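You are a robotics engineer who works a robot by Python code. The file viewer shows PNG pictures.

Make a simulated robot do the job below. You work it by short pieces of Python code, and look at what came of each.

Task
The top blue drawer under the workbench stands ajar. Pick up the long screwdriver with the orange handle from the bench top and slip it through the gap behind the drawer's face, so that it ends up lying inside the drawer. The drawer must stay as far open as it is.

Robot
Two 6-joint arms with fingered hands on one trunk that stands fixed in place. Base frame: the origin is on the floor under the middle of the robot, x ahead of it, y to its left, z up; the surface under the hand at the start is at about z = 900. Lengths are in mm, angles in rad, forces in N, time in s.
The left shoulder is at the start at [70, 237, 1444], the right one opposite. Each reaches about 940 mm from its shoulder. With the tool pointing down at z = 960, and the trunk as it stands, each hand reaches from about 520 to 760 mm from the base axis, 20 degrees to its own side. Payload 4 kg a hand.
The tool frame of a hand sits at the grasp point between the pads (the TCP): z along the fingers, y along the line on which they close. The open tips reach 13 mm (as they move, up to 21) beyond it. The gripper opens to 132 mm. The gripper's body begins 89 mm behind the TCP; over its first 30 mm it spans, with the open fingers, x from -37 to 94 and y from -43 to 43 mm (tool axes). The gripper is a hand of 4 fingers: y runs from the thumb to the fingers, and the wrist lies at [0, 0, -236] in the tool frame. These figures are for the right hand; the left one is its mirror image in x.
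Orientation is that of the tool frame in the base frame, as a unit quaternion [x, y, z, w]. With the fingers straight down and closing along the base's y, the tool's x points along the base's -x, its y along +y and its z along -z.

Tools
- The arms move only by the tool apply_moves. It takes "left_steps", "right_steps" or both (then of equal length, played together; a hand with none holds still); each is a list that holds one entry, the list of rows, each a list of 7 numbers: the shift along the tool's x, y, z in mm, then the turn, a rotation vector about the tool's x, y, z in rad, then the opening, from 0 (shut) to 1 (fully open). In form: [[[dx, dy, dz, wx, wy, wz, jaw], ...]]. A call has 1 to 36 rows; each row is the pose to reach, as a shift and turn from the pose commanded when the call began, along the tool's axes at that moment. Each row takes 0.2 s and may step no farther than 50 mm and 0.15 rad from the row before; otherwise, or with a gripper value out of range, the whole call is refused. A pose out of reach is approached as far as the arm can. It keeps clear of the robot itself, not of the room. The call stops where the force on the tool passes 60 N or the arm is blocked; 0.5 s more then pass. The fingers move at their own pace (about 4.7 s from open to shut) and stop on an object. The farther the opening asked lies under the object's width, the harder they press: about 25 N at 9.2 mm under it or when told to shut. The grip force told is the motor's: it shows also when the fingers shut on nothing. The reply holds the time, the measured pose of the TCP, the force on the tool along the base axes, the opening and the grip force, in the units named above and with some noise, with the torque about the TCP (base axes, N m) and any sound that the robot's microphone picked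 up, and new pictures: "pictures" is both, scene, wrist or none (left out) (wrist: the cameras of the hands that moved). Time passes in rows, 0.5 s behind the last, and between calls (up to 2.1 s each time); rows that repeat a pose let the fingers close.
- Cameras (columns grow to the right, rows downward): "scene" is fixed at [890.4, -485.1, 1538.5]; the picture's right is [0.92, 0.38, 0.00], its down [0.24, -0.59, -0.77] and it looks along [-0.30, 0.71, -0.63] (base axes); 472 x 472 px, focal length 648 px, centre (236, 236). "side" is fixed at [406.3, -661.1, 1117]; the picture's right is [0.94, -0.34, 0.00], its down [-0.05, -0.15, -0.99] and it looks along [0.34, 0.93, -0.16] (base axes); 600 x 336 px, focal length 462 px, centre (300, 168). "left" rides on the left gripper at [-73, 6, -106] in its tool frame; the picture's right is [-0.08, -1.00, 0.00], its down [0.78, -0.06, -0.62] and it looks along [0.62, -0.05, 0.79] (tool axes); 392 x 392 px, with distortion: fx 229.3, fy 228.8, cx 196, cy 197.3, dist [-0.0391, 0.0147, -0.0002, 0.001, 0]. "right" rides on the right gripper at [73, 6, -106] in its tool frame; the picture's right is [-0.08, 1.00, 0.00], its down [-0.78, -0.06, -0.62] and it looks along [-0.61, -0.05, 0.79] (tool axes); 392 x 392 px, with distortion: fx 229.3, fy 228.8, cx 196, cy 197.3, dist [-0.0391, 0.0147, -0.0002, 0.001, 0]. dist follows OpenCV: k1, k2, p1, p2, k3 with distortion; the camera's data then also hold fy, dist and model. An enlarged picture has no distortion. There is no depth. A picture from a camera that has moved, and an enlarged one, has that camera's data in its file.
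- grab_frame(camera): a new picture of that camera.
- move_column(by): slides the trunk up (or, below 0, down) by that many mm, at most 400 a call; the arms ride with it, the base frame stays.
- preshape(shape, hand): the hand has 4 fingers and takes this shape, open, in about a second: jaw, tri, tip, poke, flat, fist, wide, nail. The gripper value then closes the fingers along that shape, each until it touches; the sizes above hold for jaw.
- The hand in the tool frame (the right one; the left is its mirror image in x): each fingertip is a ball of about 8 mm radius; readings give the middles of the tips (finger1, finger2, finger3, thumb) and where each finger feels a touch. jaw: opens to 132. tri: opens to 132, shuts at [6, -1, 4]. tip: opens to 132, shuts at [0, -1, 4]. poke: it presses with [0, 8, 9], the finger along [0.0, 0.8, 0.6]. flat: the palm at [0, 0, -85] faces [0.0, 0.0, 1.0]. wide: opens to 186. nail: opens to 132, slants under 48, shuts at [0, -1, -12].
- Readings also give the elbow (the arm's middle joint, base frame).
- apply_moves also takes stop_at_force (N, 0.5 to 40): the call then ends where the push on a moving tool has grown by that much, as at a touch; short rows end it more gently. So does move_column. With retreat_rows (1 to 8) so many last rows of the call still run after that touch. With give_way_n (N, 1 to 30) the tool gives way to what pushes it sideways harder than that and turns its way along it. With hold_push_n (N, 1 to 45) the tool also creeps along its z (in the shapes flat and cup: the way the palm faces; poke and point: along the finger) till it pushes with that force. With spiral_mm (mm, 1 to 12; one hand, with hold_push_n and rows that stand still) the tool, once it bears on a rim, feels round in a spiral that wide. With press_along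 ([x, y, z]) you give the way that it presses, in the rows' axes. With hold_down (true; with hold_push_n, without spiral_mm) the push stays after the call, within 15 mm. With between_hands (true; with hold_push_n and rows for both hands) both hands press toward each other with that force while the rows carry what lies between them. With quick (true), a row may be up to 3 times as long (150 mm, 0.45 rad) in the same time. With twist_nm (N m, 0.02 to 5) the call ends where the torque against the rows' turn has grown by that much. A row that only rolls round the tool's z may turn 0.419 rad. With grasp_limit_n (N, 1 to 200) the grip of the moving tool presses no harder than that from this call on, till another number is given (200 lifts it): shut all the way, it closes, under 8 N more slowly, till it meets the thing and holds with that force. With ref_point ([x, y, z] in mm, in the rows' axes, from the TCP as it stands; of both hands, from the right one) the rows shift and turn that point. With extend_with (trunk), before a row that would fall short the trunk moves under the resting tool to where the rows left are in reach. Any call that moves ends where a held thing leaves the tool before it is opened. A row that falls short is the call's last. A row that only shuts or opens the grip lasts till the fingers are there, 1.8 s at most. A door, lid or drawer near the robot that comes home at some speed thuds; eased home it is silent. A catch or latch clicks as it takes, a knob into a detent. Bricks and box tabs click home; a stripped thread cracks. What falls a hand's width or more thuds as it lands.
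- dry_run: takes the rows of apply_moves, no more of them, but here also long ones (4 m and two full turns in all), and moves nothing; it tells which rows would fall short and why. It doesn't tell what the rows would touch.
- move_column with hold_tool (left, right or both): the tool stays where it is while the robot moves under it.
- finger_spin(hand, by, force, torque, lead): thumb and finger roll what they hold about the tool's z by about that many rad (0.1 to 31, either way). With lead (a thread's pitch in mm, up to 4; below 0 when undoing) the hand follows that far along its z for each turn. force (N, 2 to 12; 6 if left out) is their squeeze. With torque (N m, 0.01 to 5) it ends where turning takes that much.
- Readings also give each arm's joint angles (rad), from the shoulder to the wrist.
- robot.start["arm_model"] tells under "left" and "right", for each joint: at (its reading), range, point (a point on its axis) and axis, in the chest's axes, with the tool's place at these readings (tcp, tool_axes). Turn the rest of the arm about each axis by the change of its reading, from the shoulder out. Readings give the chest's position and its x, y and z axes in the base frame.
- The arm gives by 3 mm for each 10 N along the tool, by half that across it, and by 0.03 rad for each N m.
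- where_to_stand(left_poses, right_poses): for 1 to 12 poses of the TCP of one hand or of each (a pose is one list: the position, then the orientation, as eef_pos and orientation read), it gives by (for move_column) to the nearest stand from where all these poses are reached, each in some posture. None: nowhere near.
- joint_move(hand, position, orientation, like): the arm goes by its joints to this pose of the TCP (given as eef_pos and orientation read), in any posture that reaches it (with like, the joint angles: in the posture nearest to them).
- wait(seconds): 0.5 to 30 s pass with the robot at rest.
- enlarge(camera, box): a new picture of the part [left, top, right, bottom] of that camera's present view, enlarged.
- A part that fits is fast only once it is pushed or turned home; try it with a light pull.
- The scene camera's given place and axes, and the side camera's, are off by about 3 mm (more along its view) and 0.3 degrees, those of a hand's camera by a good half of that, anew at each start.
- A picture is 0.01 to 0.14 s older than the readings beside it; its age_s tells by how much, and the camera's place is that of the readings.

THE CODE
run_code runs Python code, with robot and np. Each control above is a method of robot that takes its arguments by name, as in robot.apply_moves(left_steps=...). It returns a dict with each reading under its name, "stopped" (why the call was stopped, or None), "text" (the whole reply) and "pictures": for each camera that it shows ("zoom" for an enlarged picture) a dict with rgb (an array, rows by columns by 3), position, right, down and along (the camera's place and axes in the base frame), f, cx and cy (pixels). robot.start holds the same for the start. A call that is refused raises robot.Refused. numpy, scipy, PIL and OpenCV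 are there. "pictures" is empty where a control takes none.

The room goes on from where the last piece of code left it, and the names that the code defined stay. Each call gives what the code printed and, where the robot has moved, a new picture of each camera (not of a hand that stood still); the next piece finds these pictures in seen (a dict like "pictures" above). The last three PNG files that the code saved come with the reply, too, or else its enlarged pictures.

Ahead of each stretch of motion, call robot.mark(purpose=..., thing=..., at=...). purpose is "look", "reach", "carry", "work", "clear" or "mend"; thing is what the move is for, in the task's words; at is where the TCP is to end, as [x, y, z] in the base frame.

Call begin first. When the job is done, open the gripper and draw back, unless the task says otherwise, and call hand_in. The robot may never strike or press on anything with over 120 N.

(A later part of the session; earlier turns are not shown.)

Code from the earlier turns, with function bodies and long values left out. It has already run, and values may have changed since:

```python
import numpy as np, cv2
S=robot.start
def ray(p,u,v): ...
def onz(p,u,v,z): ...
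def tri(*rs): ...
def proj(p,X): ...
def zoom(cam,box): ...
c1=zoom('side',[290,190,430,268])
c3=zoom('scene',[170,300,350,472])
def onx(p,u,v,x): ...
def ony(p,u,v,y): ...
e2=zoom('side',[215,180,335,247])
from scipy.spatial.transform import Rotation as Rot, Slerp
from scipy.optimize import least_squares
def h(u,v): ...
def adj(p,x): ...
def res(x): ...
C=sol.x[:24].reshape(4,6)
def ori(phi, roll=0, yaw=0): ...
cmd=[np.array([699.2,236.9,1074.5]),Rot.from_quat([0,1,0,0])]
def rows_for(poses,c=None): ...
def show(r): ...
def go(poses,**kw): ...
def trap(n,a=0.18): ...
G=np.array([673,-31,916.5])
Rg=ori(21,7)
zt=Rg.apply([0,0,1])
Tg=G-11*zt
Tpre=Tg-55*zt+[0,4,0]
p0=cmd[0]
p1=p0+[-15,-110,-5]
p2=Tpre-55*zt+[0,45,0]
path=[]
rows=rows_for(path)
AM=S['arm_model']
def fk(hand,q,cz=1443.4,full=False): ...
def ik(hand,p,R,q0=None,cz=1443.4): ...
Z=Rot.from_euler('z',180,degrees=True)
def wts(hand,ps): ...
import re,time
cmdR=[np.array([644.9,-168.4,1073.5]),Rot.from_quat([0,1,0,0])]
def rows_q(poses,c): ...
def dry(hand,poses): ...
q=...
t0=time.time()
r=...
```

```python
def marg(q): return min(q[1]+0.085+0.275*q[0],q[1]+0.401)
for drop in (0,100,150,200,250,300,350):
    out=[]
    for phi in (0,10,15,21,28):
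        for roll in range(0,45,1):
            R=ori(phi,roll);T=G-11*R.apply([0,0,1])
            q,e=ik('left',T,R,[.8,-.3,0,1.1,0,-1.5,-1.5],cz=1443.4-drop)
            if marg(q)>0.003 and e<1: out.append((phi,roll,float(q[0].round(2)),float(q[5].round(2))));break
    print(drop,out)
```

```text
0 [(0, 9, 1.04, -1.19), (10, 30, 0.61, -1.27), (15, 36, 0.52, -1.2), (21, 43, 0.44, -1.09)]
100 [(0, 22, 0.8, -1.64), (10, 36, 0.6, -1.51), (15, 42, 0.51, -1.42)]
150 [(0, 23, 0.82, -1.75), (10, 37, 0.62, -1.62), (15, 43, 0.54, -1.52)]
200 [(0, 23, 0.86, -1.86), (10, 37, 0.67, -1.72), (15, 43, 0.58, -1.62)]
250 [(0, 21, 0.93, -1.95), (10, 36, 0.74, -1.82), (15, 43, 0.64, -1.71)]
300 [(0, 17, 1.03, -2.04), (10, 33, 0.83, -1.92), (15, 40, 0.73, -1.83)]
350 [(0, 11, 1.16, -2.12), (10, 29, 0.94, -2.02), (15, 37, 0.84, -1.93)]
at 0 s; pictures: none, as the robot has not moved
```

```python
G=np.array([671,-31,918.])
for phi in (-3,0,2,4,6):
    for roll in (6,8,10,12,14,16,18,20):
        R=ori(phi,roll);T=G-11*R.apply([0,0,1])
        q,e=ik('left',T,R,[.8,-.3,0,1.0,0,-1.5,-1.5])
        if e<1 and marg(q)>-0.015:
            r=dry('left',[([690,100,990],ori(0,10,90),.45),(T+[0,25,25],ori(phi-4,roll+3),.45),(T,R,.45)])
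            print(phi,roll,q.round(2),round(marg(q),3),r['text'][:110].replace('\n',' '))
```

```text
0 8 [ 1.04 -0.34  0.    0.18 -0.04 -1.2  -1.27] 0.032 left hand would fall short: row 2, 3 (row 2: the arm would meet the robot's body; short by 104.0 mm and 4.328 
0 10 [ 0.96 -0.33  0.    0.34 -0.02 -1.27 -1.3 ] 0.017 left hand would fall short: row 2, 3 (row 2: the arm would meet the robot's body; short by 103.0 mm and 4.328 
0 12 [ 0.93 -0.32  0.    0.4   0.01 -1.29 -1.32] 0.018 left hand would fall short: row 2, 3 (row 2: the arm would meet the robot's body; short by 103.0 mm and 4.311 
0 14 [ 0.9  -0.31  0.    0.44  0.05 -1.31 -1.34] 0.023 left hand would fall short: row 2, 3 (row 2: the arm would meet the robot's body; short by 101.0 mm and 4.276 
0 16 [ 0.88 -0.3   0.    0.47  0.09 -1.31 -1.36] 0.029 left hand would fall short: row 2, 3 (row 2: the arm would meet the robot's body; short by 100.0 mm and 4.224 
0 18 [ 0.87 -0.29  0.    0.49  0.13 -1.32 -1.38] 0.036 left hand would fall short: row 2, 3 (row 2: the arm is stretched; short by 75.0 mm and 3.176 rad; another pos
0 20 [ 0.86 -0.28  0.    0.51  0.17 -1.32 -1.4 ] 0.044 left hand would fall short: row 2, 3 (row 2: the arm is stretched; short by 77.0 mm and 3.211 rad; another pos
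2 12 [ 0.84 -0.33  0.    0.54 -0.02 -1.33 -1.32] -0.013 left hand would fall short: row 2, 3 (row 2: the arm would meet the robot's body; short by 100.0 mm and 4.224 
2 14 [ 0.83 -0.32  0.    0.57  0.02 -1.33 -1.34] -0.006 left hand would fall short: row 2, 3 (row 2: the arm is stretched; short by 70.0 mm and 2.95 rad; the last pos
2 16 [ 0.82 -0.31  0.    0.59  0.06 -1.33 -1.36] 0.002 left hand would fall short: row 2, 3 (row 2: the arm is stretched; short by 73.0 mm and 3.054 rad; another pos
2 18 [ 0.8  -0.3   0.    0.61  0.1  -1.34 -1.38] 0.011 left hand would fall short: row 2, 3 (row 2: the arm is stretched; short by 75.0 mm and 3.107 rad; another pos
2 20 [ 0.8  -0.28  0.    0.62  0.14 -1.33 -1.4 ] 0.02 left hand would fall short: row 2, 3 (row 2: the arm is stretched; short by 76.0 mm and 3.229 rad; another pos
4 18 [ 0.75 -0.3   0.    0.7   0.08 -1.34 -1.38] -0.011 left hand would fall short: row 2, 3 (row 2: the arm is stretched; short by 74.0 mm and 3.107 rad; no clear po
4 20 [ 0.75 -0.29  0.    0.71  0.12 -1.34 -1.39] -0.001 left hand would fall short: row 2, 3 (row 2: the arm is stretched; short by 76.0 mm and 3.211 rad; another pos
at 0 s; pictures: scene, side
```

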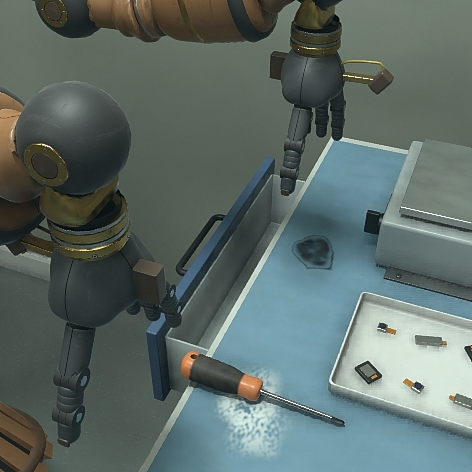

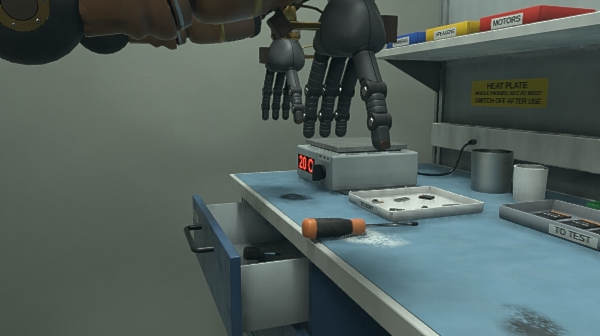

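```python
def rows_q(poses,c):
    p0,R0=c;rows=[];last=np.zeros(3)
    for p,R,j in poses:
        w=(R0.inv()*R).as_rotvec();n=np.linalg.norm(w)
        if n>1e-6:
            w2=w*(1-2*np.pi/n)
            if np.linalg.norm(w2-last)<np.linalg.norm(w-last):w=w2
        last=w
        rows.append([*map(float,R0.inv().apply(np.array(p,float)-p0)),*map(float,w),float(j)])
    return rows
def rows_for(poses,c=None):
    rows=rows_q(poses,c or cmd);d=np.diff(np.vstack([np.zeros(7),rows]),axis=0)
    print('rows',len(rows),'max step',np.linalg.norm(d[:,:3],axis=1).max().round(1),np.linalg.norm(d[:,3:6],axis=1).max().round(3))
    return rows
for phi in (0,1,2,4,6):
    for roll in (8,10,12,14,16,18,20):
        R=ori(phi,roll);T=G-11*R.apply([0,0,1])
        q,e=ik('left',T,R,[.8,-.3,0,1.0,0,-1.5,-1.5])
        if e<1 and marg(q)>-0.02:
            r=dry('left',[([690,100,990],ori(0,10,90),.45),(T+[0,25,25],ori(phi-3,roll+3),.45),(T,R,.45)])
            print(phi,roll,q.round(2),round(marg(q),3),r['text'][:130].replace('\n',' '))
```

```text
0 8 [ 1.04 -0.34  0.    0.18 -0.04 -1.2  -1.27] 0.032 every row is in reach left fingertips at the last pose, as now bent (base frame): [[648.0, -104.0, 935.0], [671.0, -104.0, 935.0],
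0 10 [ 0.96 -0.33  0.    0.34 -0.02 -1.27 -1.3 ] 0.017 every row is in reach left fingertips at the last pose, as now bent (base frame): [[648.0, -103.0, 937.0], [671.0, -103.0, 937.0],
0 12 [ 0.93 -0.32  0.    0.4   0.01 -1.29 -1.32] 0.018 every row is in reach left fingertips at the last pose, as now bent (base frame): [[648.0, -102.0, 940.0], [671.0, -102.0, 940.0],
0 14 [ 0.9  -0.31  0.    0.44  0.05 -1.31 -1.34] 0.023 every row is in reach left fingertips at the last pose, as now bent (base frame): [[648.0, -101.0, 942.0], [671.0, -101.0, 942.0],
0 16 [ 0.88 -0.3   0.    0.47  0.09 -1.31 -1.36] 0.029 every row is in reach left fingertips at the last pose, as now bent (base frame): [[648.0, -101.0, 944.0], [671.0, -101.0, 944.0],
0 18 [ 0.87 -0.29  0.    0.49  0.13 -1.32 -1.38] 0.036 every row is in reach left fingertips at the last pose, as now bent (base frame): [[648.0, -100.0, 947.0], [671.0, -100.0, 947.0],
0 20 [ 0.86 -0.28  0.    0.51  0.17 -1.32 -1.4 ] 0.044 every row is in reach left fingertips at the last pose, as now bent (base frame): [[648.0, -99.0, 949.0], [671.0, -99.0, 949.0], [
1 8 [ 0.93 -0.35  0.    0.38 -0.08 -1.29 -1.27] -0.005 left hand would fall short: row 3 (row 3: the arm would meet the robot's body; short by 11.0 mm and 0.017 rad; no clear posture re
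1 10 [ 0.9  -0.34  0.    0.44 -0.04 -1.31 -1.3 ] -0.003 left hand would fall short: row 3 (row 3: the arm would meet the robot's body; short by 5.0 mm and 0.017 rad; no clear posture rea
1 12 [ 0.88 -0.33  0.    0.48 -0.01 -1.32 -1.32] 0.001 every row is in reach left fingertips at the last pose, as now bent (base frame): [[648.0, -102.0, 939.0], [671.0, -102.0, 940.0],
1 14 [ 0.86 -0.31  0.    0.51  0.03 -1.32 -1.34] 0.007 every row is in reach left fingertips at the last pose, as now bent (base frame): [[648.0, -102.0, 942.0], [671.0, -101.0, 942.0],
1 16 [ 0.85 -0.3   0.    0.54  0.07 -1.33 -1.36] 0.015 every row is in reach left fingertips at the last pose, as now bent (base frame): [[648.0, -101.0, 944.0], [671.0, -101.0, 944.0],
1 18 [ 0.83 -0.29  0.    0.56  0.11 -1.33 -1.38] 0.023 every row is in reach left fingertips at the last pose, as now bent (base frame): [[648.0, -100.0, 946.0], [671.0, -100.0, 947.0],
1 20 [ 0.82 -0.28  0.    0.57  0.15 -1.33 -1.4 ] 0.032 every row is in reach left fingertips at the last pose, as now bent (base frame): [[648.0, -99.0, 949.0], [671.0, -99.0, 949.0], [
2 10 [ 0.86 -0.34  0.    0.51 -0.06 -1.32 -1.3 ] -0.019 left hand would fall short: row 3 (row 3: the arm would meet the robot's body; short by 18.0 mm and 0.035 rad; no clear posture re
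2 12 [ 0.84 -0.33  0.    0.54 -0.02 -1.33 -1.32] -0.013 left hand would fall short: row 3 (row 3: the arm would meet the robot's body; short by 11.0 mm and 0.017 rad; no clear posture re
2 14 [ 0.83 -0.32  0.    0.57  0.02 -1.33 -1.34] -0.006 left hand would fall short: row 3 (row 3: the arm would meet the robot's body; short by 5.0 mm and 0.017 rad; the last pose is in 
2 16 [ 0.82 -0.31  0.    0.59  0.06 -1.33 -1.36] 0.002 every row is in reach left fingertips at the last pose, as now bent (base frame): [[647.0, -101.0, 944.0], [670.0, -101.0, 944.0],
2 18 [ 0.8  -0.3   0.    0.61  0.1  -1.34 -1.38] 0.011 every row is in reach left fingertips at the last pose, as now bent (base frame): [[647.0, -100.0, 946.0], [670.0, -100.0, 947.0],
2 20 [ 0.8  -0.28  0.    0.62  0.14 -1.33 -1.4 ] 0.02 every row is in reach left fingertips at the last pose, as now bent (base frame): [[647.0, -99.0, 948.0], [670.0, -99.0, 949.0], [
4 18 [ 0.75 -0.3   0.    0.7   0.08 -1.34 -1.38] -0.011 left hand would fall short: row 3 (row 3: the arm would meet the robot's body; short by 6.0 mm and 0.017 rad; no clear posture rea
4 20 [ 0.75 -0.29  0.    0.71  0.12 -1.34 -1.39] -0.001 every row is in reach left fingertips at the last pose, as now bent (base frame): [[647.0, -99.0, 948.0], [670.0, -99.0, 949.0], [
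at 0 s; pictures: scene, side
```

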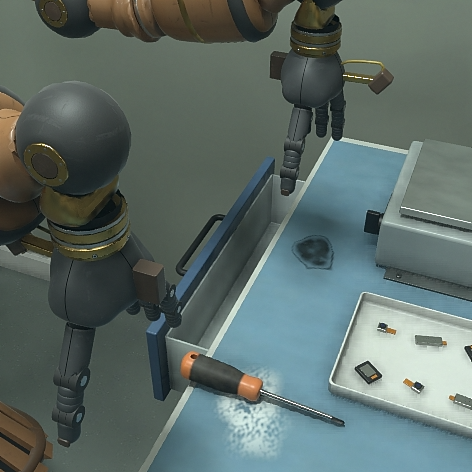

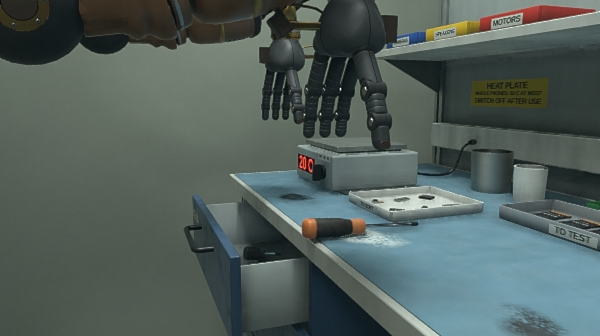

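```python
from scipy import ndimage
def seg(a,b,r0,r1=None,n=6):
    r1=r0 if r1 is None else r1
    return [[*(np.array(a)*(1-t)+np.array(b)*t),r0*(1-t)+r1*t] for t in np.linspace(0,1,n)]
def hand_model(op=0):
    s=[]
    for x,sg,k in [(-23,1,0),(0,1,0),(23,1,0),(0,-1,2)]:
        B=(x,sg*30,-94);Pp=(x,sg*(49+op*.3),-43);D=(x,sg*(41+op*.7),-9);T=(x,sg*(25+op),11)
        s+=seg(B,Pp,11+k,12+k,6)+seg(Pp,D,12+k,11+k,4)[1:]+seg(D,T,11+k,8.5+k/2,3)[1:]
    for x in(-24,24):
        for y in(-22,0,30): s+=seg((x,y,-100),(x,y*.8,-130),15,15,3)
    s+=seg((0,-30,-100),(0,-28,-130),15,15,3)
    for y in(-12,10):
        s+=seg((54,y,-105),(54,y,-134),1.5,1.5,4)+[[44,y,-105,1.5]]
    for y in(-8,21):
        s+=[[-84,y,-103,2],[-71,y,-114,2],[-99,y,-120,2],[-73,y,-106,2]]
    s+=seg((-40,6,-117),(-70,6,-117),5,5,4)
    return np.array(s)
def sd_model(sg=33.5,al=3,zc=13,yc=0):
    d=np.array([np.cos(np.radians(al)),0,np.sin(np.radians(al))]);n=np.array([-d[2],0,d[0]]);c=np.array([0,yc,zc]);s=[]
    for s0,R,r in[(8,17.5,8),(96,14.3,7)]:
        for a in np.arange(12)*np.pi/6:s.append([*(c+d*(s0-sg)+(R-r)*(n*np.cos(a)+np.array([0,1,0])*np.sin(a))),r])
    for s0,R in[(18,17.5),(26,17.5),(34,17.5),(42,17.5),(50,17.3),(58,16.7),(66,15.5),(74,14),(82,13.5),(89,14)]+[(k,3.5) for k in range(106,204,6)]:
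        s.append([*(c+d*(s0-sg)),R])
    return np.array(s)
OB={'face':([541,43,700],[557.5,537,858.5]),'front':([557,62,717],[564,518,834]),'near':([557,61,717],[1100,68,834]),'far':([557,512,717],[1100,519,834]),
'floor':([557,62,600],[1100,518,722]),'bench':([650.5,-900,866],[1300,595,899.5]),'rail':([682,43,843],[1200,537,867])}
def sdf(Pt,lo,hi):
    q=np.maximum(np.array(lo)-Pt,Pt-np.array(hi));return np.linalg.norm(np.maximum(q,0),axis=-1)+np.minimum(q.max(-1),0)
def clear(M,p,R):
    Pt=R.apply(M[:,:3])+p
    return {k:round(float((sdf(Pt,*b)-M[:,3]).min()),1) for k,b in OB.items()}
xs=np.arange(520,640,1.5);zs=np.arange(770,930,1.5);phs=np.arange(-34,21,2)
def grid(M,yaw,roll=0):
    out=np.zeros((len(phs),len(xs),len(zs)),np.float32)
    for i,ph in enumerate(phs):
        Q=(Rot.from_euler('y',-ph,degrees=True)*Rot.from_euler('x',-roll,degrees=True)*ori(0,0,yaw)).apply(M[:,:3]).astype(np.float32);c=np.full((len(xs),len(zs)),99.,np.float32)
        X=xs[:,None].astype(np.float32)+Q[:,0];Zz=zs[:,None].astype(np.float32)+Q[:,2]
        for k in('face','front','floor','bench','rail'):
            lo,hi=OB[k];dx=np.maximum(np.maximum(lo[0]-X,X-hi[0]),0)**2;dz=np.maximum(np.maximum(lo[2]-Zz,Zz-hi[2]),0)**2
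            c=np.minimum(c,(np.sqrt(dx[:,None]+dz[None])-M[:,3].astype(np.float32)).min(-1))
        out[i]=c
    return out
M=np.vstack([hand_model(),sd_model()])
for yaw,roll in [(0,0),(10,0),(20,0),(30,0),(-10,0),(-20,0),(15,20),(20,30)]:
    g=grid(M,yaw,roll);o=[]
    for th in (3,4,5,6,7,8,9,10):
        lab,_=ndimage.label(g>th,np.ones((3,3,3)));l=lab[5,0,np.argmax(g[5,0])]
        idx=np.argwhere(lab==l);k=idx[idx[:,2].argmin()];o.append((th,int(phs[k[0]]),float(xs[k[1]]),float(zs[k[2]])))
    print(yaw,roll,o)
```

```text
0 0 [(3, 12, 614.5, 779.0), (4, 14, 617.5, 782.0), (5, -18, 601.0, 875.0), (6, -18, 601.0, 878.0), (7, -26, 593.5, 881.0), (8, -26, 593.5, 882.5), (9, -28, 592.0, 884.0), (10, -28, 592.0, 885.5)]
10 0 [(3, -26, 589.0, 879.5), (4, -30, 586.0, 881.0), (5, -26, 587.5, 882.5), (6, -28, 586.0, 884.0), (7, -22, 590.5, 884.0), (8, -26, 586.0, 887.0), (9, -28, 584.5, 888.5), (10, -28, 584.5, 890.0)]
20 0 [(3, -24, 584.5, 882.5), (4, -24, 583.0, 884.0), (5, -24, 583.0, 885.5), (6, -26, 581.5, 887.0), (7, -26, 581.5, 888.5), (8, -22, 584.5, 888.5), (9, -22, 583.0, 890.0), (10, -26, 578.5, 893.0)]
30 0 [(3, -18, 584.5, 884.0), (4, -18, 583.0, 885.5), (5, -22, 580.0, 887.0), (6, -22, 580.0, 888.5), (7, -22, 580.0, 890.0), (8, -24, 577.0, 891.5), (9, -24, 577.0, 893.0), (10, -24, 577.0, 894.5)]
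-10 0 [(3, 18, 628.0, 786.5), (4, 18, 628.0, 788.0), (5, 18, 628.0, 789.5), (6, 18, 628.0, 791.0), (7, 20, 634.0, 791.0), (8, -10, 607.0, 858.5), (9, -32, 596.5, 879.5), (10, -30, 596.5, 881.0)]
-20 0 [(3, 18, 632.5, 788.0), (4, 18, 632.5, 789.5), (5, 20, 635.5, 791.0), (6, 6, 617.5, 827.0), (7, -18, 602.5, 875.0), (8, -24, 599.5, 879.5), (9, -32, 592.0, 882.5), (10, -32, 592.0, 884.0)]
15 20 [(3, -12, 596.5, 876.5), (4, -20, 589.0, 879.5), (5, -20, 589.0, 881.0), (6, -22, 587.5, 882.5), (7, -18, 590.5, 882.5), (8, -22, 586.0, 885.5), (9, -22, 586.0, 887.0), (10, -24, 584.5, 888.5)]
20 30 [(3, 6, 601.0, 800.0), (4, -16, 589.0, 878.0), (5, -18, 587.5, 879.5), (6, -18, 587.5, 881.0), (7, -16, 587.5, 882.5), (8, -16, 587.5, 884.0), (9, -16, 587.5, 887.0), (10, -18, 586.0, 890.0)]
at 0 s; pictures: none, as the robot has not moved
```

```python
Tpre=np.array([670,-21,968.]);phi_pre,roll_pre=-4.5,12
p0=cmd[0];p1=p0+[-5,-90,-25];p2=Tpre+[0,45,42]
path=[]
for s in trap(27):
    p=(1-s)**3*p0+3*s*(1-s)**2*p1+3*s*s*(1-s)*p2+s**3*Tpre
    R=Rot.from_euler('x',-roll_pre*s,degrees=True)*Rot.from_euler('y',-phi_pre*s,degrees=True)*Rot.from_euler('z',-180*s,degrees=True)*cmd[1]
    path.append((p,R,max(0.44,1-0.56*s/0.8)))
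rows=rows_for(path);q=None
for i,(p,R,j) in enumerate(path):
    q,e=ik('left',p,R,q)
    if i%2==0:print(i+1,p.round(),q.round(2),round(e,1),round(marg(q),3))
print(robot.dry_run(left_steps=[rows])['text'])
```

```text
rows 27 max step 14.3 0.144
1 [ 699.  236. 1074.] [ 0.87 -0.    0.    1.01  0.   -1.88  1.56] 0.0 0.323
3 [ 698.  225. 1071.] [ 0.87 -0.02  0.    1.01 -0.   -1.88  1.45] 0.0 0.307
5 [ 697.  204. 1065.] [ 0.86 -0.05  0.    1.   -0.01 -1.87  1.24] 0.0 0.276
7 [ 694.  178. 1057.] [ 0.86 -0.08  0.    0.98 -0.01 -1.85  0.98] 0.0 0.236
9 [ 691.  151. 1049.] [ 0.85 -0.12  0.    0.96 -0.02 -1.83  0.73] 0.0 0.196
11 [ 687.  124. 1040.] [ 0.85 -0.16  0.    0.93 -0.02 -1.81  0.47] 0.0 0.157
13 [ 684.   98. 1030.] [ 0.84 -0.2   0.    0.9  -0.03 -1.78  0.21] 0.0 0.122
15 [ 680.   72. 1020.] [ 0.85 -0.23  0.    0.86 -0.03 -1.74 -0.05] 0.0 0.09
17 [ 677.   48. 1010.] [ 0.85 -0.26  0.    0.8  -0.02 -1.7  -0.31] 0.0 0.064
19 [674.  26. 999.] [ 0.87 -0.28  0.    0.74 -0.01 -1.65 -0.57] 0.0 0.045
21 [672.   6. 988.] [ 0.89 -0.3   0.    0.66  0.   -1.59 -0.83] 0.0 0.033
23 [670. -10. 977.] [ 0.92 -0.31  0.    0.56  0.02 -1.52 -1.1 ] 0.0 0.032
25 [670. -18. 970.] [ 0.96 -0.31  0.    0.47  0.04 -1.47 -1.27] 0.0 0.037
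27 [670. -21. 968.] [ 0.97 -0.31  0.    0.44  0.05 -1.45 -1.32] 0.0 0.04
every row is in reach
left fingertips at the last pose, as now bent (base frame): [[646.0, -94.0, 981.0], [669.0, -95.0, 979.0], [692.0, -95.0, 977.0], [669.0, 52.0, 949.0]]
at 0 s; pictures: scene, side
```

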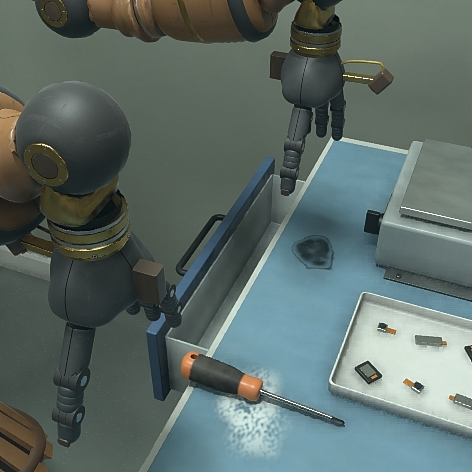

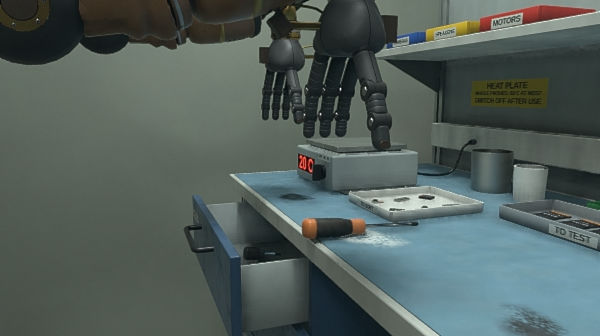

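```python
robot.mark(purpose='reach',thing='long screwdriver with the orange handle',at=[670,-29,929])
r=go(path,pictures='both')
f1=zoom('side',[250,120,470,260]);f2=zoom('scene',[130,260,350,472]);f3=zoom('left',[90,60,310,280])
```

```text
rows 27 max step 14.3 0.144
stopped None
time_s 5.8
left_eef_pos [669.9, -21.2, 967.9]
left_orientation [0.994, -0.003, -0.04, 0.103]
left_wrist_force [0.2, -0.6, 0.2]
left_ft_torque [0.01, 0.02, 0.01]
left_width 57.5
left_grasp_force 0.0
left_fingertips [[-22.8, 37.1, 5.4], [-1.0, 37.4, 5.2], [23.2, 37.5, 5.1], [-0.6, -38.1, 3.2]]
left_joint angles [0.983, -0.312, 0.0, 0.414, 0.049, -1.442, -1.321]
right_eef_pos [644.8, -168.5, 1073.3]
chest position [0.9, -0.4, 1443.4]
left joints allow a turn about the tool's z of [1.571, -4.189]
err [-0.1 -0.2 -0.1] [0.003 0.002 0.002]
at 6 s; pictures: scene, left, side, 099_zoom.png, 100_zoom.png, 101_zoom.png
```

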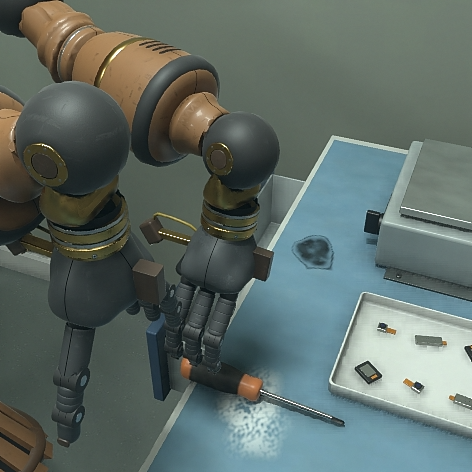

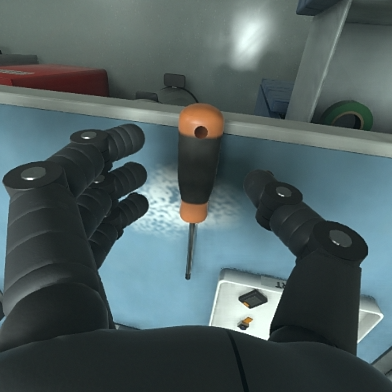

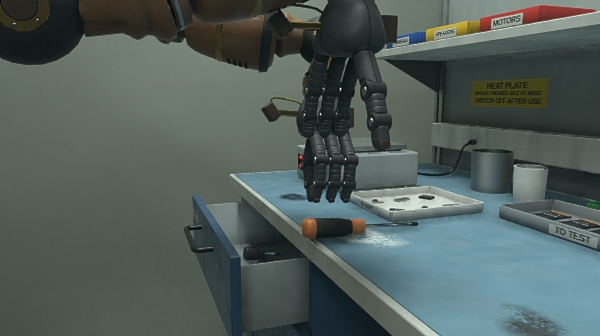

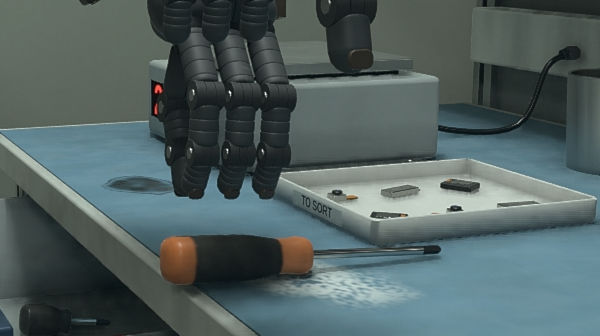

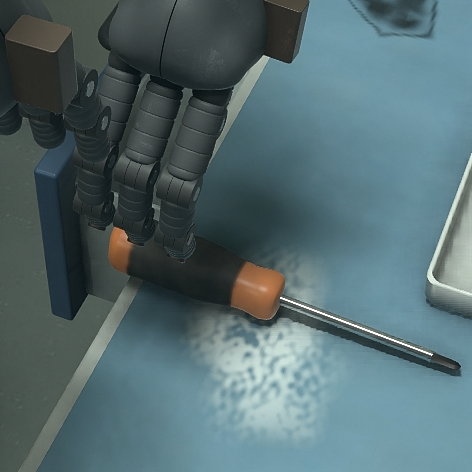

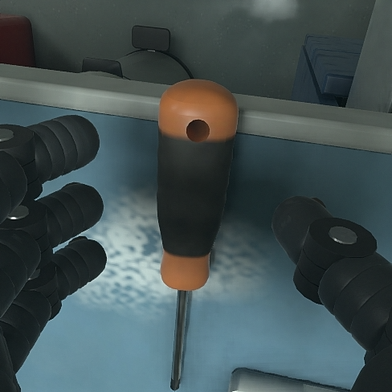

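```python
A=lambda c,p:adj(p,C[c])
print('tip',tri(ray(f3,175,389),ray(A(1,c1),551,146),ray(A(0,c3),458,346)))
print('hole',tri(ray(f3,198,130),ray(A(1,e2),*h(957,386)),ray(A(0,c3),63,169)))
for v,u0,u1,z in [(115,159,238,917),(150,158,233,916),(200,157,226,915),(255,162,210,913),(275,161,208,912)]:
    c=onz(f3,(u0+u1)/2,v,z);o,da=ray(f3,u0,v);_,db=ray(f3,u1,v)
    print(c.round(1),'dia',round(np.linalg.norm(np.cross(c-o,da))+np.linalg.norm(np.cross(c-o,db)),1))
print('butt',onz(f3,200,79,917).round(1))
for u,v0,v1 in [(90,122,209),(180,120,205),(264,127,190),(298,123,191),(400,146,161),(530,140,154)]:
    print(ony(A(1,c1),u,v0,-31).round(1),ony(A(1,c1),u,v1,-31).round(1))
print('mat edge',[onz(f3,u,v,899.5).round(1) for u,v in[(0,100),(155,121),(240,133),(392,154)]])
```

```text
tip (array([841.8, -31.1, 905.5]), [0.2, 0.4, 0.4])
hole (array([652.2, -27.3, 931.8]), [0.9, 0.9, 0.4])
[651.7 -30.4 917. ] dia 31.7
[666.8 -30.4 916. ] dia 31.8
[691.1 -30.3 915. ] dia 31.7
[723.6 -30.9 913. ] dia 24.5
[737.3 -30.9 912. ] dia 24.9
butt [638.1 -31.  917. ]
[650.6 -31.  932.7] [650.7 -31.  900.9]
[685.1 -31.  930.3] [685.5 -31.  898.7]
[718.4 -31.  924.6] [718.9 -31.  900.8]
[732.2 -31.  924.9] [732.8 -31.  899. ]
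[775.  -31.  912.1] [775.2 -31.  906.2]
[831.8 -31.  909. ] [832.1 -31.  903.4]
mat edge [array([ 662.4, -130.6,  899.5]), array([662. , -53. , 899.5]), array([662. , -13.6, 899.5]), array([661.9,  51.9, 899.5])]
at 6 s; pictures: none, as the robot has not moved
```

```python
G=np.array([669.5,-30.5,915.8]);phi_g,roll_g=1.5,11
Rg=ori(phi_g,roll_g);Tg=G-4.5*Rg.apply([0,0,1])
path=[(Tpre+(Tg-Tpre)*s,ori(phi_pre+(phi_g-phi_pre)*s,roll_pre+(roll_g-roll_pre)*s),0.44-0.07*s) for s in trap(7,.3)]
q=r['left_joint angles']
for p,R,j in path:
    q,e=ik('left',p,R,q);print(p.round(1),q.round(2),round(e,1),round(marg(q),3))
t=robot.dry_run(left_steps=[rows_for(path)])['text'];print(t)
if t.startswith('every row'):
    robot.mark(purpose='reach',thing='long screwdriver with the orange handle',at=[float(v) for v in Tg.round()])
    r=go(path,stop_at_force=12)
    if r['stopped'] is None:
        r=go([(Tg,Rg,0.0)],pictures='both');print(r['text'])
    f1=zoom('side',[270,150,440,250]);f3=zoom('left',[90,60,310,280])
```

```text
[670.  -21.4 965.7] [ 0.96 -0.31  0.    0.44  0.04 -1.44 -1.32] 0.0 0.038
[669.9 -22.7 958.7] [ 0.95 -0.32  0.    0.45  0.03 -1.42 -1.32] 0.0 0.03
[669.8 -24.4 949. ] [ 0.93 -0.32  0.    0.45  0.02 -1.39 -1.32] 0.0 0.021
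[669.6 -26.2 939.2] [ 0.91 -0.32  0.    0.45  0.   -1.36 -1.32] 0.0 0.012
[669.5 -28.  929.5] [ 0.9  -0.33  0.    0.45 -0.01 -1.32 -1.31] 0.0 0.004
[669.4 -29.2 922.5] [ 0.89 -0.33  0.    0.44 -0.03 -1.29 -1.31] 0.0 -0.001
[669.4 -29.6 920.2] [ 0.89 -0.33  0.    0.44 -0.03 -1.28 -1.31] 0.0 -0.003
rows 7 max step 9.9 0.022
left hand would fall short: row 6, 7 (row 6: the arm would meet the robot's body; short by 5.0 mm and 0.017 rad; the last pose is in reach with the trunk moved by -600.0 mm; with extend_with the robot looks for a place from which the rows are in reach)
left fingertips at the last pose, as now bent (base frame): [[646.0, -67.0, 922.0], [669.0, -67.0, 923.0], [692.0, -67.0, 923.0], [669.0, 7.0, 910.0]]
at 6 s; pictures: scene, side
```

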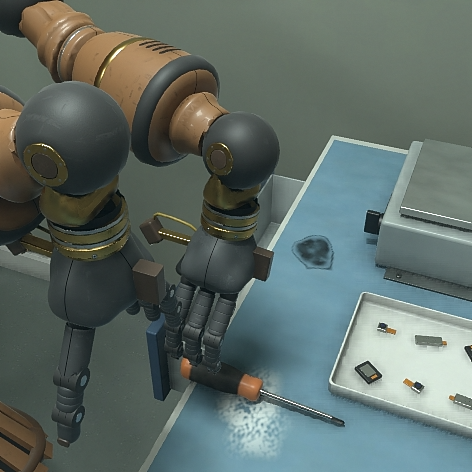

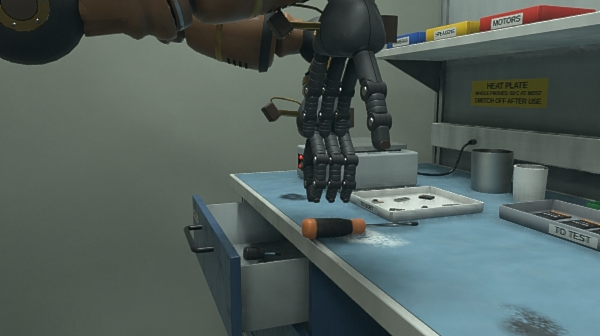

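```python
G=np.array([669.5,-30.3,916.0]);phi_g,roll_g=0.7,12
Rg=ori(phi_g,roll_g);Tg=G-4.5*Rg.apply([0,0,1])
path=[(Tpre+(Tg-Tpre)*s,ori(phi_pre+(phi_g-phi_pre)*s,roll_pre+(roll_g-roll_pre)*s),0.44-0.07*s) for s in trap(7,.3)]
q,e=ik('left',Tg,Rg,r['left_joint angles']);print(q.round(2),marg(q))
t=robot.dry_run(left_steps=[rows_for(path)])['text'];print(t)
if t.startswith('every row'):
    robot.mark(purpose='reach',thing='long screwdriver with the orange handle',at=[float(v) for v in Tg.round()])
    r=go(path,stop_at_force=12)
    if r['stopped'] is None and np.linalg.norm(np.array(r['left_eef_pos'])-Tg)<3:
        r=go([(Tg,Rg,0.0)],pictures='both');print(r['text'])
    f1=zoom('side',[270,150,440,250]);f3=zoom('left',[90,60,310,280])
```

```text
[ 0.91 -0.32  0.    0.4   0.   -1.27 -1.32] 0.012758275224811766
rows 7 max step 9.9 0.019
every row is in reach
left fingertips at the last pose, as now bent (base frame): [[646.0, -67.0, 923.0], [669.0, -67.0, 923.0], [692.0, -67.0, 924.0], [669.0, 7.0, 910.0]]
rows 7 max step 9.9 0.019
stopped None
time_s 8.3
left_eef_pos [669.5, -29.2, 921.3]
left_orientation [0.995, 0.0, 0.004, 0.102]
left_wrist_force [-0.4, 0.4, 4.6]
left_ft_torque [0.19, -0.01, 0.0]
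left_width 48.6
left_grasp_force 0.1
left_fingertips [[-22.6, 33.9, 4.7], [0.4, 33.0, 5.4], [22.7, 32.9, 5.0], [0.6, -33.1, 2.6]]
left_joint angles [0.935, -0.321, 0.0, 0.351, 0.009, -1.251, -1.318]
right_eef_pos [644.1, -169.0, 1074.4]
chest position [-2.0, -0.9, 1444.4]
left_touch [None, None, None, [-4.4, -37.5, 13.9]]
left joints allow a turn about the tool's z of [1.571, -4.189]
err [0.1 0.2 0.9] [ 0.005  0.004 -0.002]
rows 1 max step 0.0 0.0
stopped None
time_s 10.3
left_eef_pos [668.8, -29.7, 918.5]
left_orientation [0.994, 0.0, 0.005, 0.105]
left_wrist_force [0.0, -0.2, 0.2]
left_ft_torque [0.01, -0.03, -0.01]
left_width 28.8
left_grasp_force 24.7
left_fingertips [[-23.5, 15.1, 5.1], [0.2, 19.0, 6.2], [22.7, 20.4, 5.2], [-0.2, -24.3, 2.0]]
left_joint angles [0.918, -0.321, 0.0, 0.38, 0.009, -1.26, -1.321]
right_eef_pos [644.1, -168.7, 1073.9]
chest position [-0.2, 0.3, 1443.4]
left_mean force [-0.09, 0.5, 2.79]
left_touch [[-22.3, 8.5, 3.5], [0.4, 14.1, 3.9], [23.0, 13.9, 4.7], [-0.2, -17.8, 2.3]]
right_mean force [-0.07, 0.05, -0.02]
left joints allow a turn about the tool's z of [1.571, -4.189]
err [-0.6 -0.3 -1.9] [-0.001  0.002 -0.002]
time_s: 10.3
left_eef_pos: [668.8, -29.7, 918.5]
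left_orientation: [0.994, 0.0, 0.005, 0.105]
left_wrist_force: [0.0, -0.2, 0.2]
left_mean force: [-0.09, 0.5, 2.79]
left_ft_torque: [0.01, -0.03, -0.01]
left_width: 28.8
left_grasp_force: 24.7
left_shape: jaw
left_fingertips: [[-23.5, 15.1, 5.1], [0.2, 19.0, 6.2], [22.7, 20.4, 5.2], [-0.2, -24.3, 2.0]]
left_touch: [[-22.3, 8.5, 3.5], [0.4, 14.1, 3.9], [23.0, 13.9, 4.7], [-0.2, -17.8, 2.3]]
left_joint angles: [0.918, -0.321, 0.0, 0.38, 0.009, -1.26, -1.321]
left_elbow: [357.1, 125.4, 1260.9]
right_eef_pos: [644.1, -168.7, 1073.9]
right_orientation: [0.0, 1.0, 0.0, 0.0]
right_wrist_force: [0.1, 0.9, 0.7]
right_mean force: [-0.07, 0.05, -0.02]
right_ft_torque: [0.01, -0.01, 0.04]
right_width: 131.9
right_grasp_force: 0.2
right_shape: jaw
right_fingertips: [[23.1, 75.0, 5.1], [0.2, 73.6, 4.3], [-23.3, 74.2, 5.5], [0.0, -75.0, 3.6]]
right_joint angles: [0.7, -0.143, 0.0, 1.307, -0.12, -2.011, -1.529]
right_elbow: [325.4, -186.5, 1190.7]
left joints allow a turn about the tool's z of: [1.571, -4.189]
trunk travel left (down, up): [-927.0, 13.0]
chest position: [-0.2, 0.3, 1443.4]
chest axes: [[1.0, 0.0, -0.0004], [0.0, 1.0, 0.0], [0.0004, 0.0, 1.0]]
at 10 s; pictures: scene, left, side, 108_zoom.png, 109_zoom.png
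```

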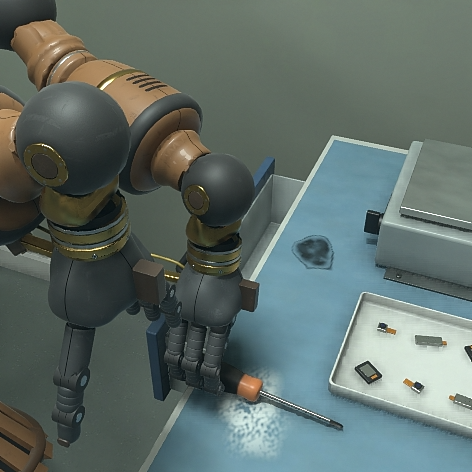

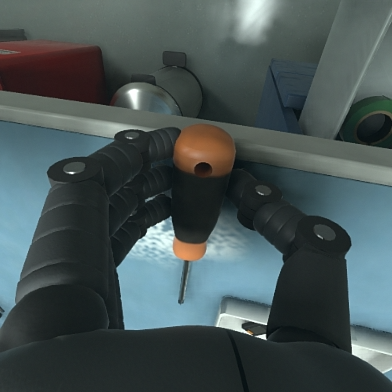

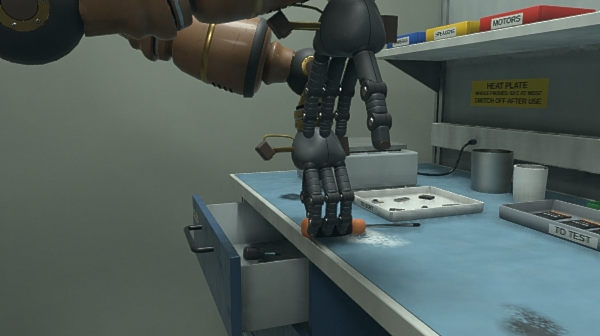

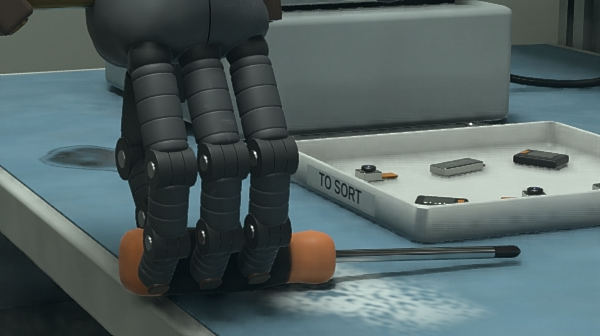

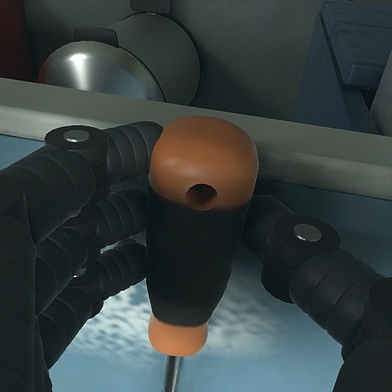

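```python
def pose(r): return np.array(r['left_eef_pos']),Rot.from_quat(r['left_orientation'])
def tool(X,pr): return pr[1].inv().apply(np.array(X)-pr[0]).round(1)
pr=pose(r)
g2=zoom('scene',[190,330,350,472]);g3=zoom('left',[130,200,250,320])
Lc=seen['left']
X,e=tri(ray(Lc,180.5,303),ray(A(1,f1),520,251),ray(A(0,seen['scene']),342,429));print('tip',X,e,tool(X,pr))
for nm,a,b in [('f pip',(Lc,74,167),(f1,153,170)),('f dip',(f3,69,135),(f1,149,243)),('t pip',(Lc,324,232),(f1,122,161)),('t dip',(f3,307,232),(f1,141,218))]:
    X,e=tri(ray(*a),ray(A(1,b[0]),*b[1:]));print(nm,e,tool(X,pr))
for v,u0,u1,dia in [(165,148,258,31.8),(215,147,249,31.8),(270,146,238,31.7),(335,149,208,24.9)]:
    o,da=ray(f3,u0,v);_,db=ray(f3,u1,v);m=(da+db)/np.linalg.norm(da+db);c=o+m*dia/2/np.linalg.norm(np.cross(m,da));print(tool(c,pr))
print('butt',tool(tri(ray(f3,204,125),ray(A(1,f1),120,261))[0],pr))
```

```text
tip [841.  -37.2 904.9] [0.7, 1.0, 1.1] [172.    4.3  16.6]
f pip [0.6, 0.6] [-30.4  43.1 -41.3]
f dip [0.2, 0.2] [-30.2  32.2 -10.4]
t pip [0.3, 0.3] [-10.2 -50.6 -44.1]
t dip [0.2, 0.2] [ -9.5 -32.3 -16.9]
[-19.   -2.8  -0.2]
[-2.4 -2.8 -1.7]
[19.9 -2.7 -2.6]
[62.3 -0.5  3.3]
butt [-31.8  -2.1  -0.9]
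at 10 s; pictures: 111_zoom.png, 112_zoom.png
```

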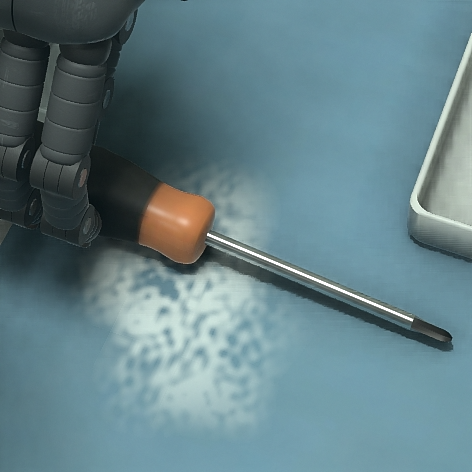

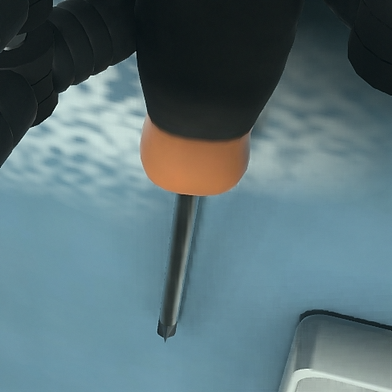

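```python
def hand_model(op=0):
    s=[]
    for x in(-23,0,23):
        B=(x,26,-92);Pp=(x,46+op*.45,-42);D=(x,35+op*.8,-10);T=(x,19+op,5.5)
        s+=seg(B,Pp,10.5,10.5,7)+seg(Pp,D,10.5,9.5,5)[1:]+seg(D,T,9.5,8.5,3)[1:]
    B=(0,-32,-92);Pp=(0,-51-op*.3,-44);D=(0,-37-op*.8,-15);T=(0,-24-op,3)
    s+=seg(B,Pp,12.5,13,7)+seg(Pp,D,13,12,5)[1:]+seg(D,T,12,11,3)[1:]
    for x in(-24,24):
        for y in(-20,4,28): s+=seg((x,y,-100),(x,y*.8,-130),15,15,3)
    s+=seg((0,-30,-100),(0,-28,-130),15,15,3)
    for y in(-12,10):
        s+=seg((54,y,-105),(54,y,-134),1.5,1.5,6)+[[44,y,-105,1.5],[49,y,-105,1.5]]
    for y in(-8,21):
        s+=[[-84,y,-103,2],[-71,y,-114,2],[-99,y,-120,2],[-73,y,-106,2]]
    s+=seg((-40,6,-117),(-70,6,-117),5,5,4)
    return np.array(s)
def sd_model(butt,tip):
    butt=np.array(butt,float);d=np.array(tip)-butt;d/=np.linalg.norm(d);n=np.cross(d,[0,1,0]);n/=np.linalg.norm(n);m=np.cross(n,d);s=[]
    for s0,R,r_ in[(7,16.2,7),(97,13,6)]:
        for a in np.arange(12)*np.pi/6:s.append([*(butt+d*s0+(R-r_)*(n*np.cos(a)+m*np.sin(a))),r_])
    for s0,R in[(17,16.2),(25,16.2),(33,16.2),(41,16.2),(49,16.2),(57,16.2),(65,15.5),(73,14),(81,13),(89,13)]+[(k,3.3) for k in range(106,204,4)]:
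        s.append([*(butt+d*s0),R])
    return np.array(s)
butt_t,tip_t=np.array([-32,-2.5,0.]),np.array([172,4.3,16.6])
M=np.vstack([hand_model(),sd_model(butt_t,tip_t)])
def RR(ph,yaw,roll=0): return Rot.from_euler('y',-ph,degrees=True)*Rot.from_euler('x',-roll,degrees=True)*ori(0,0,yaw)
from scipy.optimize import minimize
def cl(M,p,R):
    Pt=R.apply(M[:,:3])+p
    return np.array([(sdf(Pt,*b)-M[:,3]).min() for b in OB.values()])
Y=190
print('by x')
for x in(480,500,520,540,560,575,585,592):
    best=min((minimize(lambda v:-min(cl(M,[x,Y,v[0]],RR(v[1],-8)).min(),14)+0.02*abs(v[1]),[z0,p0_],method='Nelder-Mead',options=dict(initial_simplex=[[z0,p0_],[z0+3,p0_],[z0,p0_-2]])) for z0,p0_ in[(890,-20),(905,-15)]),key=lambda s:s.fun)
    v=best.x;q,e=ik('left',np.array([x,Y,v[0]]),RR(v[1],-8),[.5,-.1,0,1.2,0,-1.8,-1.6]);print(x,v.round(1),clear(M,[x,Y,v[0]],RR(v[1],-8)),q.round(2),round(marg(q),2))
print('by z')
for z in(878,872,866,860,850,840,830,820,810,800,795,790,785,780):
    best=min((minimize(lambda v:-cl(M,[v[0],Y,z],RR(v[1],v[2])).min(),v0,method='Nelder-Mead',options=dict(initial_simplex=np.array(v0)+np.vstack([np.zeros(3),3*np.eye(3)]))) for v0 in[(600,-12,-8),(606,-2,-8),(618,10,-8)] if cl(M,[v0[0],Y,z],RR(v0[1],v0[2])).min()>-14),key=lambda s:s.fun)
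    v=best.x;q,e=ik('left',np.array([v[0],Y,z]),RR(v[1],v[2]),[.5,-.1,0,1.2,0,-1.8,-1.6]);print(z,v.round(1),clear(M,[v[0],Y,z],RR(v[1],v[2])),q.round(2),round(marg(q),2))
```

```text
by x
480 [907.2 -13.2] {'face': 14.0, 'front': 38.0, 'near': 92.9, 'far': 287.7, 'floor': 127.9, 'bench': 14.0, 'rail': 39.8} [ 0.26 -0.11  0.    1.49 -0.11 -1.98 -1.7 ] 0.04
500 [911.8 -17.6] {'face': 14.0, 'front': 38.5, 'near': 91.7, 'far': 285.2, 'floor': 120.5, 'bench': 14.0, 'rail': 24.4} [ 0.37 -0.1   0.    1.33 -0.09 -2.01 -1.68] 0.09
520 [910.8 -22.3] {'face': 14.0, 'front': 34.1, 'near': 91.0, 'far': 282.1, 'floor': 107.1, 'bench': 18.6, 'rail': 14.0} [ 0.49 -0.09  0.    1.12 -0.06 -2.01 -1.67] 0.13
540 [904.3 -24. ] {'face': 14.0, 'front': 34.5, 'near': 91.0, 'far': 279.0, 'floor': 96.0, 'bench': 18.9, 'rail': 14.0} [ 0.6  -0.08  0.    0.93 -0.05 -1.95 -1.66] 0.17
560 [894.6 -24.6] {'face': 14.0, 'front': 32.8, 'near': 91.0, 'far': 275.5, 'floor': 84.9, 'bench': 18.6, 'rail': 14.0} [ 0.71 -0.07  0.    0.71 -0.03 -1.85 -1.65] 0.21
575 [886.1 -25.9] {'face': 14.0, 'front': 31.7, 'near': 90.1, 'far': 272.6, 'floor': 73.0, 'bench': 14.0, 'rail': 16.8} [ 0.89 -0.07  0.    0.33 -0.02 -1.68 -1.65] 0.26
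585 [879.6 -28.3] {'face': 14.0, 'front': 30.9, 'near': 86.3, 'far': 270.3, 'floor': 60.7, 'bench': 14.0, 'rail': 21.5} [ 0.97 -0.06  0.    0.18 -0.01 -1.59 -1.65] 0.29
592 [874.5 -27.2] {'face': 13.3, 'front': 30.6, 'near': 84.2, 'far': 269.0, 'floor': 58.4, 'bench': 13.3, 'rail': 20.1} [ 0.96 -0.06  0.    0.18 -0.01 -1.56 -1.65] 0.29
by z
878 [590.  -32.1 -12.7] {'face': 16.3, 'front': 32.1, 'near': 77.3, 'far': 269.5, 'floor': 51.6, 'bench': 16.3, 'rail': 26.5} [ 0.97 -0.06  0.    0.18 -0.   -1.61 -1.73] 0.29
872 [596.  -26.5 -12.6] {'face': 12.9, 'front': 30.3, 'near': 77.8, 'far': 268.7, 'floor': 58.7, 'bench': 12.9, 'rail': 19.3} [ 0.96 -0.06  0.    0.18 -0.01 -1.54 -1.73] 0.29
866 [600.4 -21.2 -12.7] {'face': 11.0, 'front': 26.2, 'near': 77.5, 'far': 267.8, 'floor': 66.1, 'bench': 11.0, 'rail': 14.3} [ 0.96 -0.07  0.    0.18 -0.02 -1.48 -1.73] 0.28
860 [603.6 -15.9 -12.8] {'face': 10.8, 'front': 19.9, 'near': 77.1, 'far': 267.0, 'floor': 74.0, 'bench': 10.8, 'rail': 11.1} [ 0.83 -0.07  0.    0.42 -0.03 -1.53 -1.73] 0.24
850 [605.  -11.9 -13.7] {'face': 10.8, 'front': 11.9, 'near': 74.5, 'far': 265.3, 'floor': 74.9, 'bench': 10.8, 'rail': 10.8} [ 0.73 -0.07  0.    0.58 -0.04 -1.52 -1.75] 0.21
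840 [609.3  -7.3 -14.4] {'face': 12.8, 'front': 9.7, 'near': 72.4, 'far': 263.8, 'floor': 77.9, 'bench': 9.7, 'rail': 9.7} [ 0.66 -0.07  0.    0.69 -0.05 -1.48 -1.77] 0.19
830 [613.4  -1.7 -13.9] {'face': 14.6, 'front': 10.7, 'near': 69.9, 'far': 262.4, 'floor': 83.6, 'bench': 10.7, 'rail': 10.7} [ 0.57 -0.08  0.    0.81 -0.06 -1.41 -1.76] 0.17
820 [616.6   5.   -9.7] {'face': 14.6, 'front': 12.4, 'near': 67.9, 'far': 260.4, 'floor': 79.1, 'bench': 12.4, 'rail': 12.4} [ 0.48 -0.08  0.    0.92 -0.08 -1.32 -1.69] 0.14
810 [609.4  11.4   7.6] {'face': 13.2, 'front': 12.5, 'near': 64.2, 'far': 259.0, 'floor': 66.3, 'bench': 12.5, 'rail': 12.5} [ 0.37 -0.08  0.    1.05 -0.09 -1.22 -1.39] 0.1
800 [610.1  11.9  10.7] {'face': 12.9, 'front': 12.9, 'near': 62.2, 'far': 259.0, 'floor': 56.1, 'bench': 12.9, 'rail': 21.2} [ 0.38 -0.08  0.    1.01 -0.09 -1.18 -1.34] 0.11
795 [611.   13.   13.4] {'face': 12.6, 'front': 12.6, 'near': 61.4, 'far': 259.4, 'floor': 50.7, 'bench': 12.6, 'rail': 23.3} [ 0.37 -0.08  0.    1.   -0.09 -1.15 -1.29] 0.1
790 [606.7  11.1  12.7] {'face': 9.4, 'front': 9.4, 'near': 61.6, 'far': 259.2, 'floor': 46.5, 'bench': 9.4, 'rail': 33.8} [ 0.39 -0.08  0.    0.97 -0.09 -1.16 -1.3 ] 0.11
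785 [603.8   8.7  10.6] {'face': 6.7, 'front': 6.7, 'near': 62.0, 'far': 258.9, 'floor': 42.5, 'bench': 6.7, 'rail': 44.5} [ 0.42 -0.08  0.    0.91 -0.08 -1.18 -1.33] 0.12
780 [612.6  11.3   0. ] {'face': 4.1, 'front': 4.1, 'near': 65.5, 'far': 258.0, 'floor': 36.4, 'bench': 4.1, 'rail': 42.5} [ 0.42 -0.08  0.    0.89 -0.09 -1.11 -1.52] 0.12
at 10 s; pictures: none, as the robot has not moved
```

```python
from scipy.interpolate import PchipInterpolator
def spline(W,n,a=0.2,wt=2.5):
    W=np.array(W,float);d=np.diff(W,axis=0);L=np.r_[0,np.cumsum(np.sqrt((d[:,:3]**2).sum(1)+wt**2*(d[:,3:6]**2).sum(1)))]
    return PchipInterpolator(L/L[-1],W)(trap(n,a))
print('tray corner',tri(ray(A(1,c1),436,93),ray(A(0,c3),418,236)))
W=[[*Tg,0.7,0,12],[668,-20,962,-3.5,0,12],[640,50,982,-4.5,-1,9],[560,135,975,-5,-3,4],[485,182,958,-6,-5,0.5],[468,190,938,-8,-6,0],[472,190,912,-11,-7,0]]
V=spline(W,20);path=[(v[:3],RR(*v[3:6]),0.0) for v in V]
q=r['left_joint angles']
for p,R,j in path:
    q,e=ik('left',p,R,q);c=clear(M,p,R);print(p.round(),q.round(2),round(marg(q),3),'tip',(p+R.apply(tip_t)).round(),c['face'],c['bench'])
t=robot.dry_run(left_steps=[rows_for(path)])['text'];print(t)
```

```text
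tray corner (array([812.2,   6.9, 920.4]), [0.6, 0.6])
[669. -29. 924.] [ 0.91 -0.32  0.    0.41  0.01 -1.29 -1.32] 0.014 tip [842. -37. 910.] 115.2 3.8
[669. -28. 935.] [ 0.92 -0.32  0.    0.42  0.01 -1.33 -1.32] 0.016 tip [841. -36. 917.] 120.3 13.9
[669. -25. 950.] [ 0.93 -0.32  0.    0.46  0.02 -1.4  -1.31] 0.021 tip [840. -33. 928.] 128.0 25.2
[668. -18. 964.] [ 0.91 -0.31  0.    0.53  0.03 -1.48 -1.32] 0.023 tip [838. -26. 938.] 133.3 35.3
[662.  -1. 973.] [ 0.85 -0.3   0.    0.68  0.01 -1.58 -1.34] 0.017 tip [832.  -9. 946.] 130.7 43.1
[652.  25. 979.] [ 0.78 -0.28  0.    0.84 -0.01 -1.67 -1.37] 0.016 tip [822.  16. 951.] 125.9 48.8
[641.  49. 982.] [ 0.72 -0.26  0.    0.96 -0.03 -1.75 -1.41] 0.018 tip [811.  39. 953.] 121.7 50.9
[628.  68. 982.] [ 0.66 -0.25  0.    1.06 -0.04 -1.8  -1.44] 0.018 tip [798.  57. 953.] 116.4 50.2
[613.  86. 981.] [ 0.6  -0.23  0.    1.17 -0.06 -1.85 -1.47] 0.016 tip [783.  75. 951.] 110.8 48.8
[596. 104. 979.] [ 0.54 -0.22  0.    1.27 -0.08 -1.89 -1.5 ] 0.012 tip [765.  92. 949.] 106.1 47.0
[577. 121. 977.] [ 0.48 -0.21  0.    1.36 -0.1  -1.93 -1.54] 0.008 tip [747. 107. 947.] 101.3 44.6
[559. 136. 975.] [ 0.43 -0.2   0.    1.44 -0.11 -1.96 -1.57] 0.006 tip [728. 121. 944.] 96.2 42.0
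[539. 150. 972.] [ 0.37 -0.19  0.    1.53 -0.13 -1.99 -1.6 ] 0.001 tip [708. 135. 941.] 90.9 38.7
[518. 164. 968.] [ 0.31 -0.17  0.    1.61 -0.14 -2.01 -1.63] -0.004 tip [687. 147. 936.] 85.9 34.1
[498. 175. 963.] [ 0.25 -0.16  0.    1.67 -0.15 -2.02 -1.66] -0.007 tip [666. 157. 930.] 77.6 27.6
[479. 185. 955.] [ 0.21 -0.15  0.    1.71 -0.15 -2.03 -1.68] -0.007 tip [648. 165. 919.] 68.3 17.9
[468. 190. 938.] [ 0.18 -0.13  0.    1.69 -0.14 -2.01 -1.69] 0.001 tip [635. 168. 897.] 51.0 15.3
[469. 190. 924.] [ 0.19 -0.13  0.    1.63 -0.13 -1.99 -1.69] 0.011 tip [634. 166. 880.] 36.0 15.9
[471. 190. 915.] [ 0.21 -0.12  0.    1.59 -0.12 -1.98 -1.69] 0.02 tip [635. 165. 867.] 25.9 14.8
[472. 190. 912.] [ 0.21 -0.12  0.    1.57 -0.12 -1.97 -1.69] 0.024 tip [636. 165. 863.] 22.5 14.1
rows 20 max step 27.9 0.034
left hand would fall short: row 13, 14, 15, 16, 17, 18, 19, 20 (row 13: the arm would meet the robot's body; short by 19.0 mm and 0.017 rad; another posture of the arm reaches the last pose; with extend_with the robot looks for a place from which the rows are in reach)
left fingertips at the last pose, as now bent (base frame): [[446.0, 178.0, 912.0], [468.0, 171.0, 908.0], [491.0, 167.0, 904.0], [474.0, 214.0, 910.0]]
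at 10 s; pictures: scene, side
```

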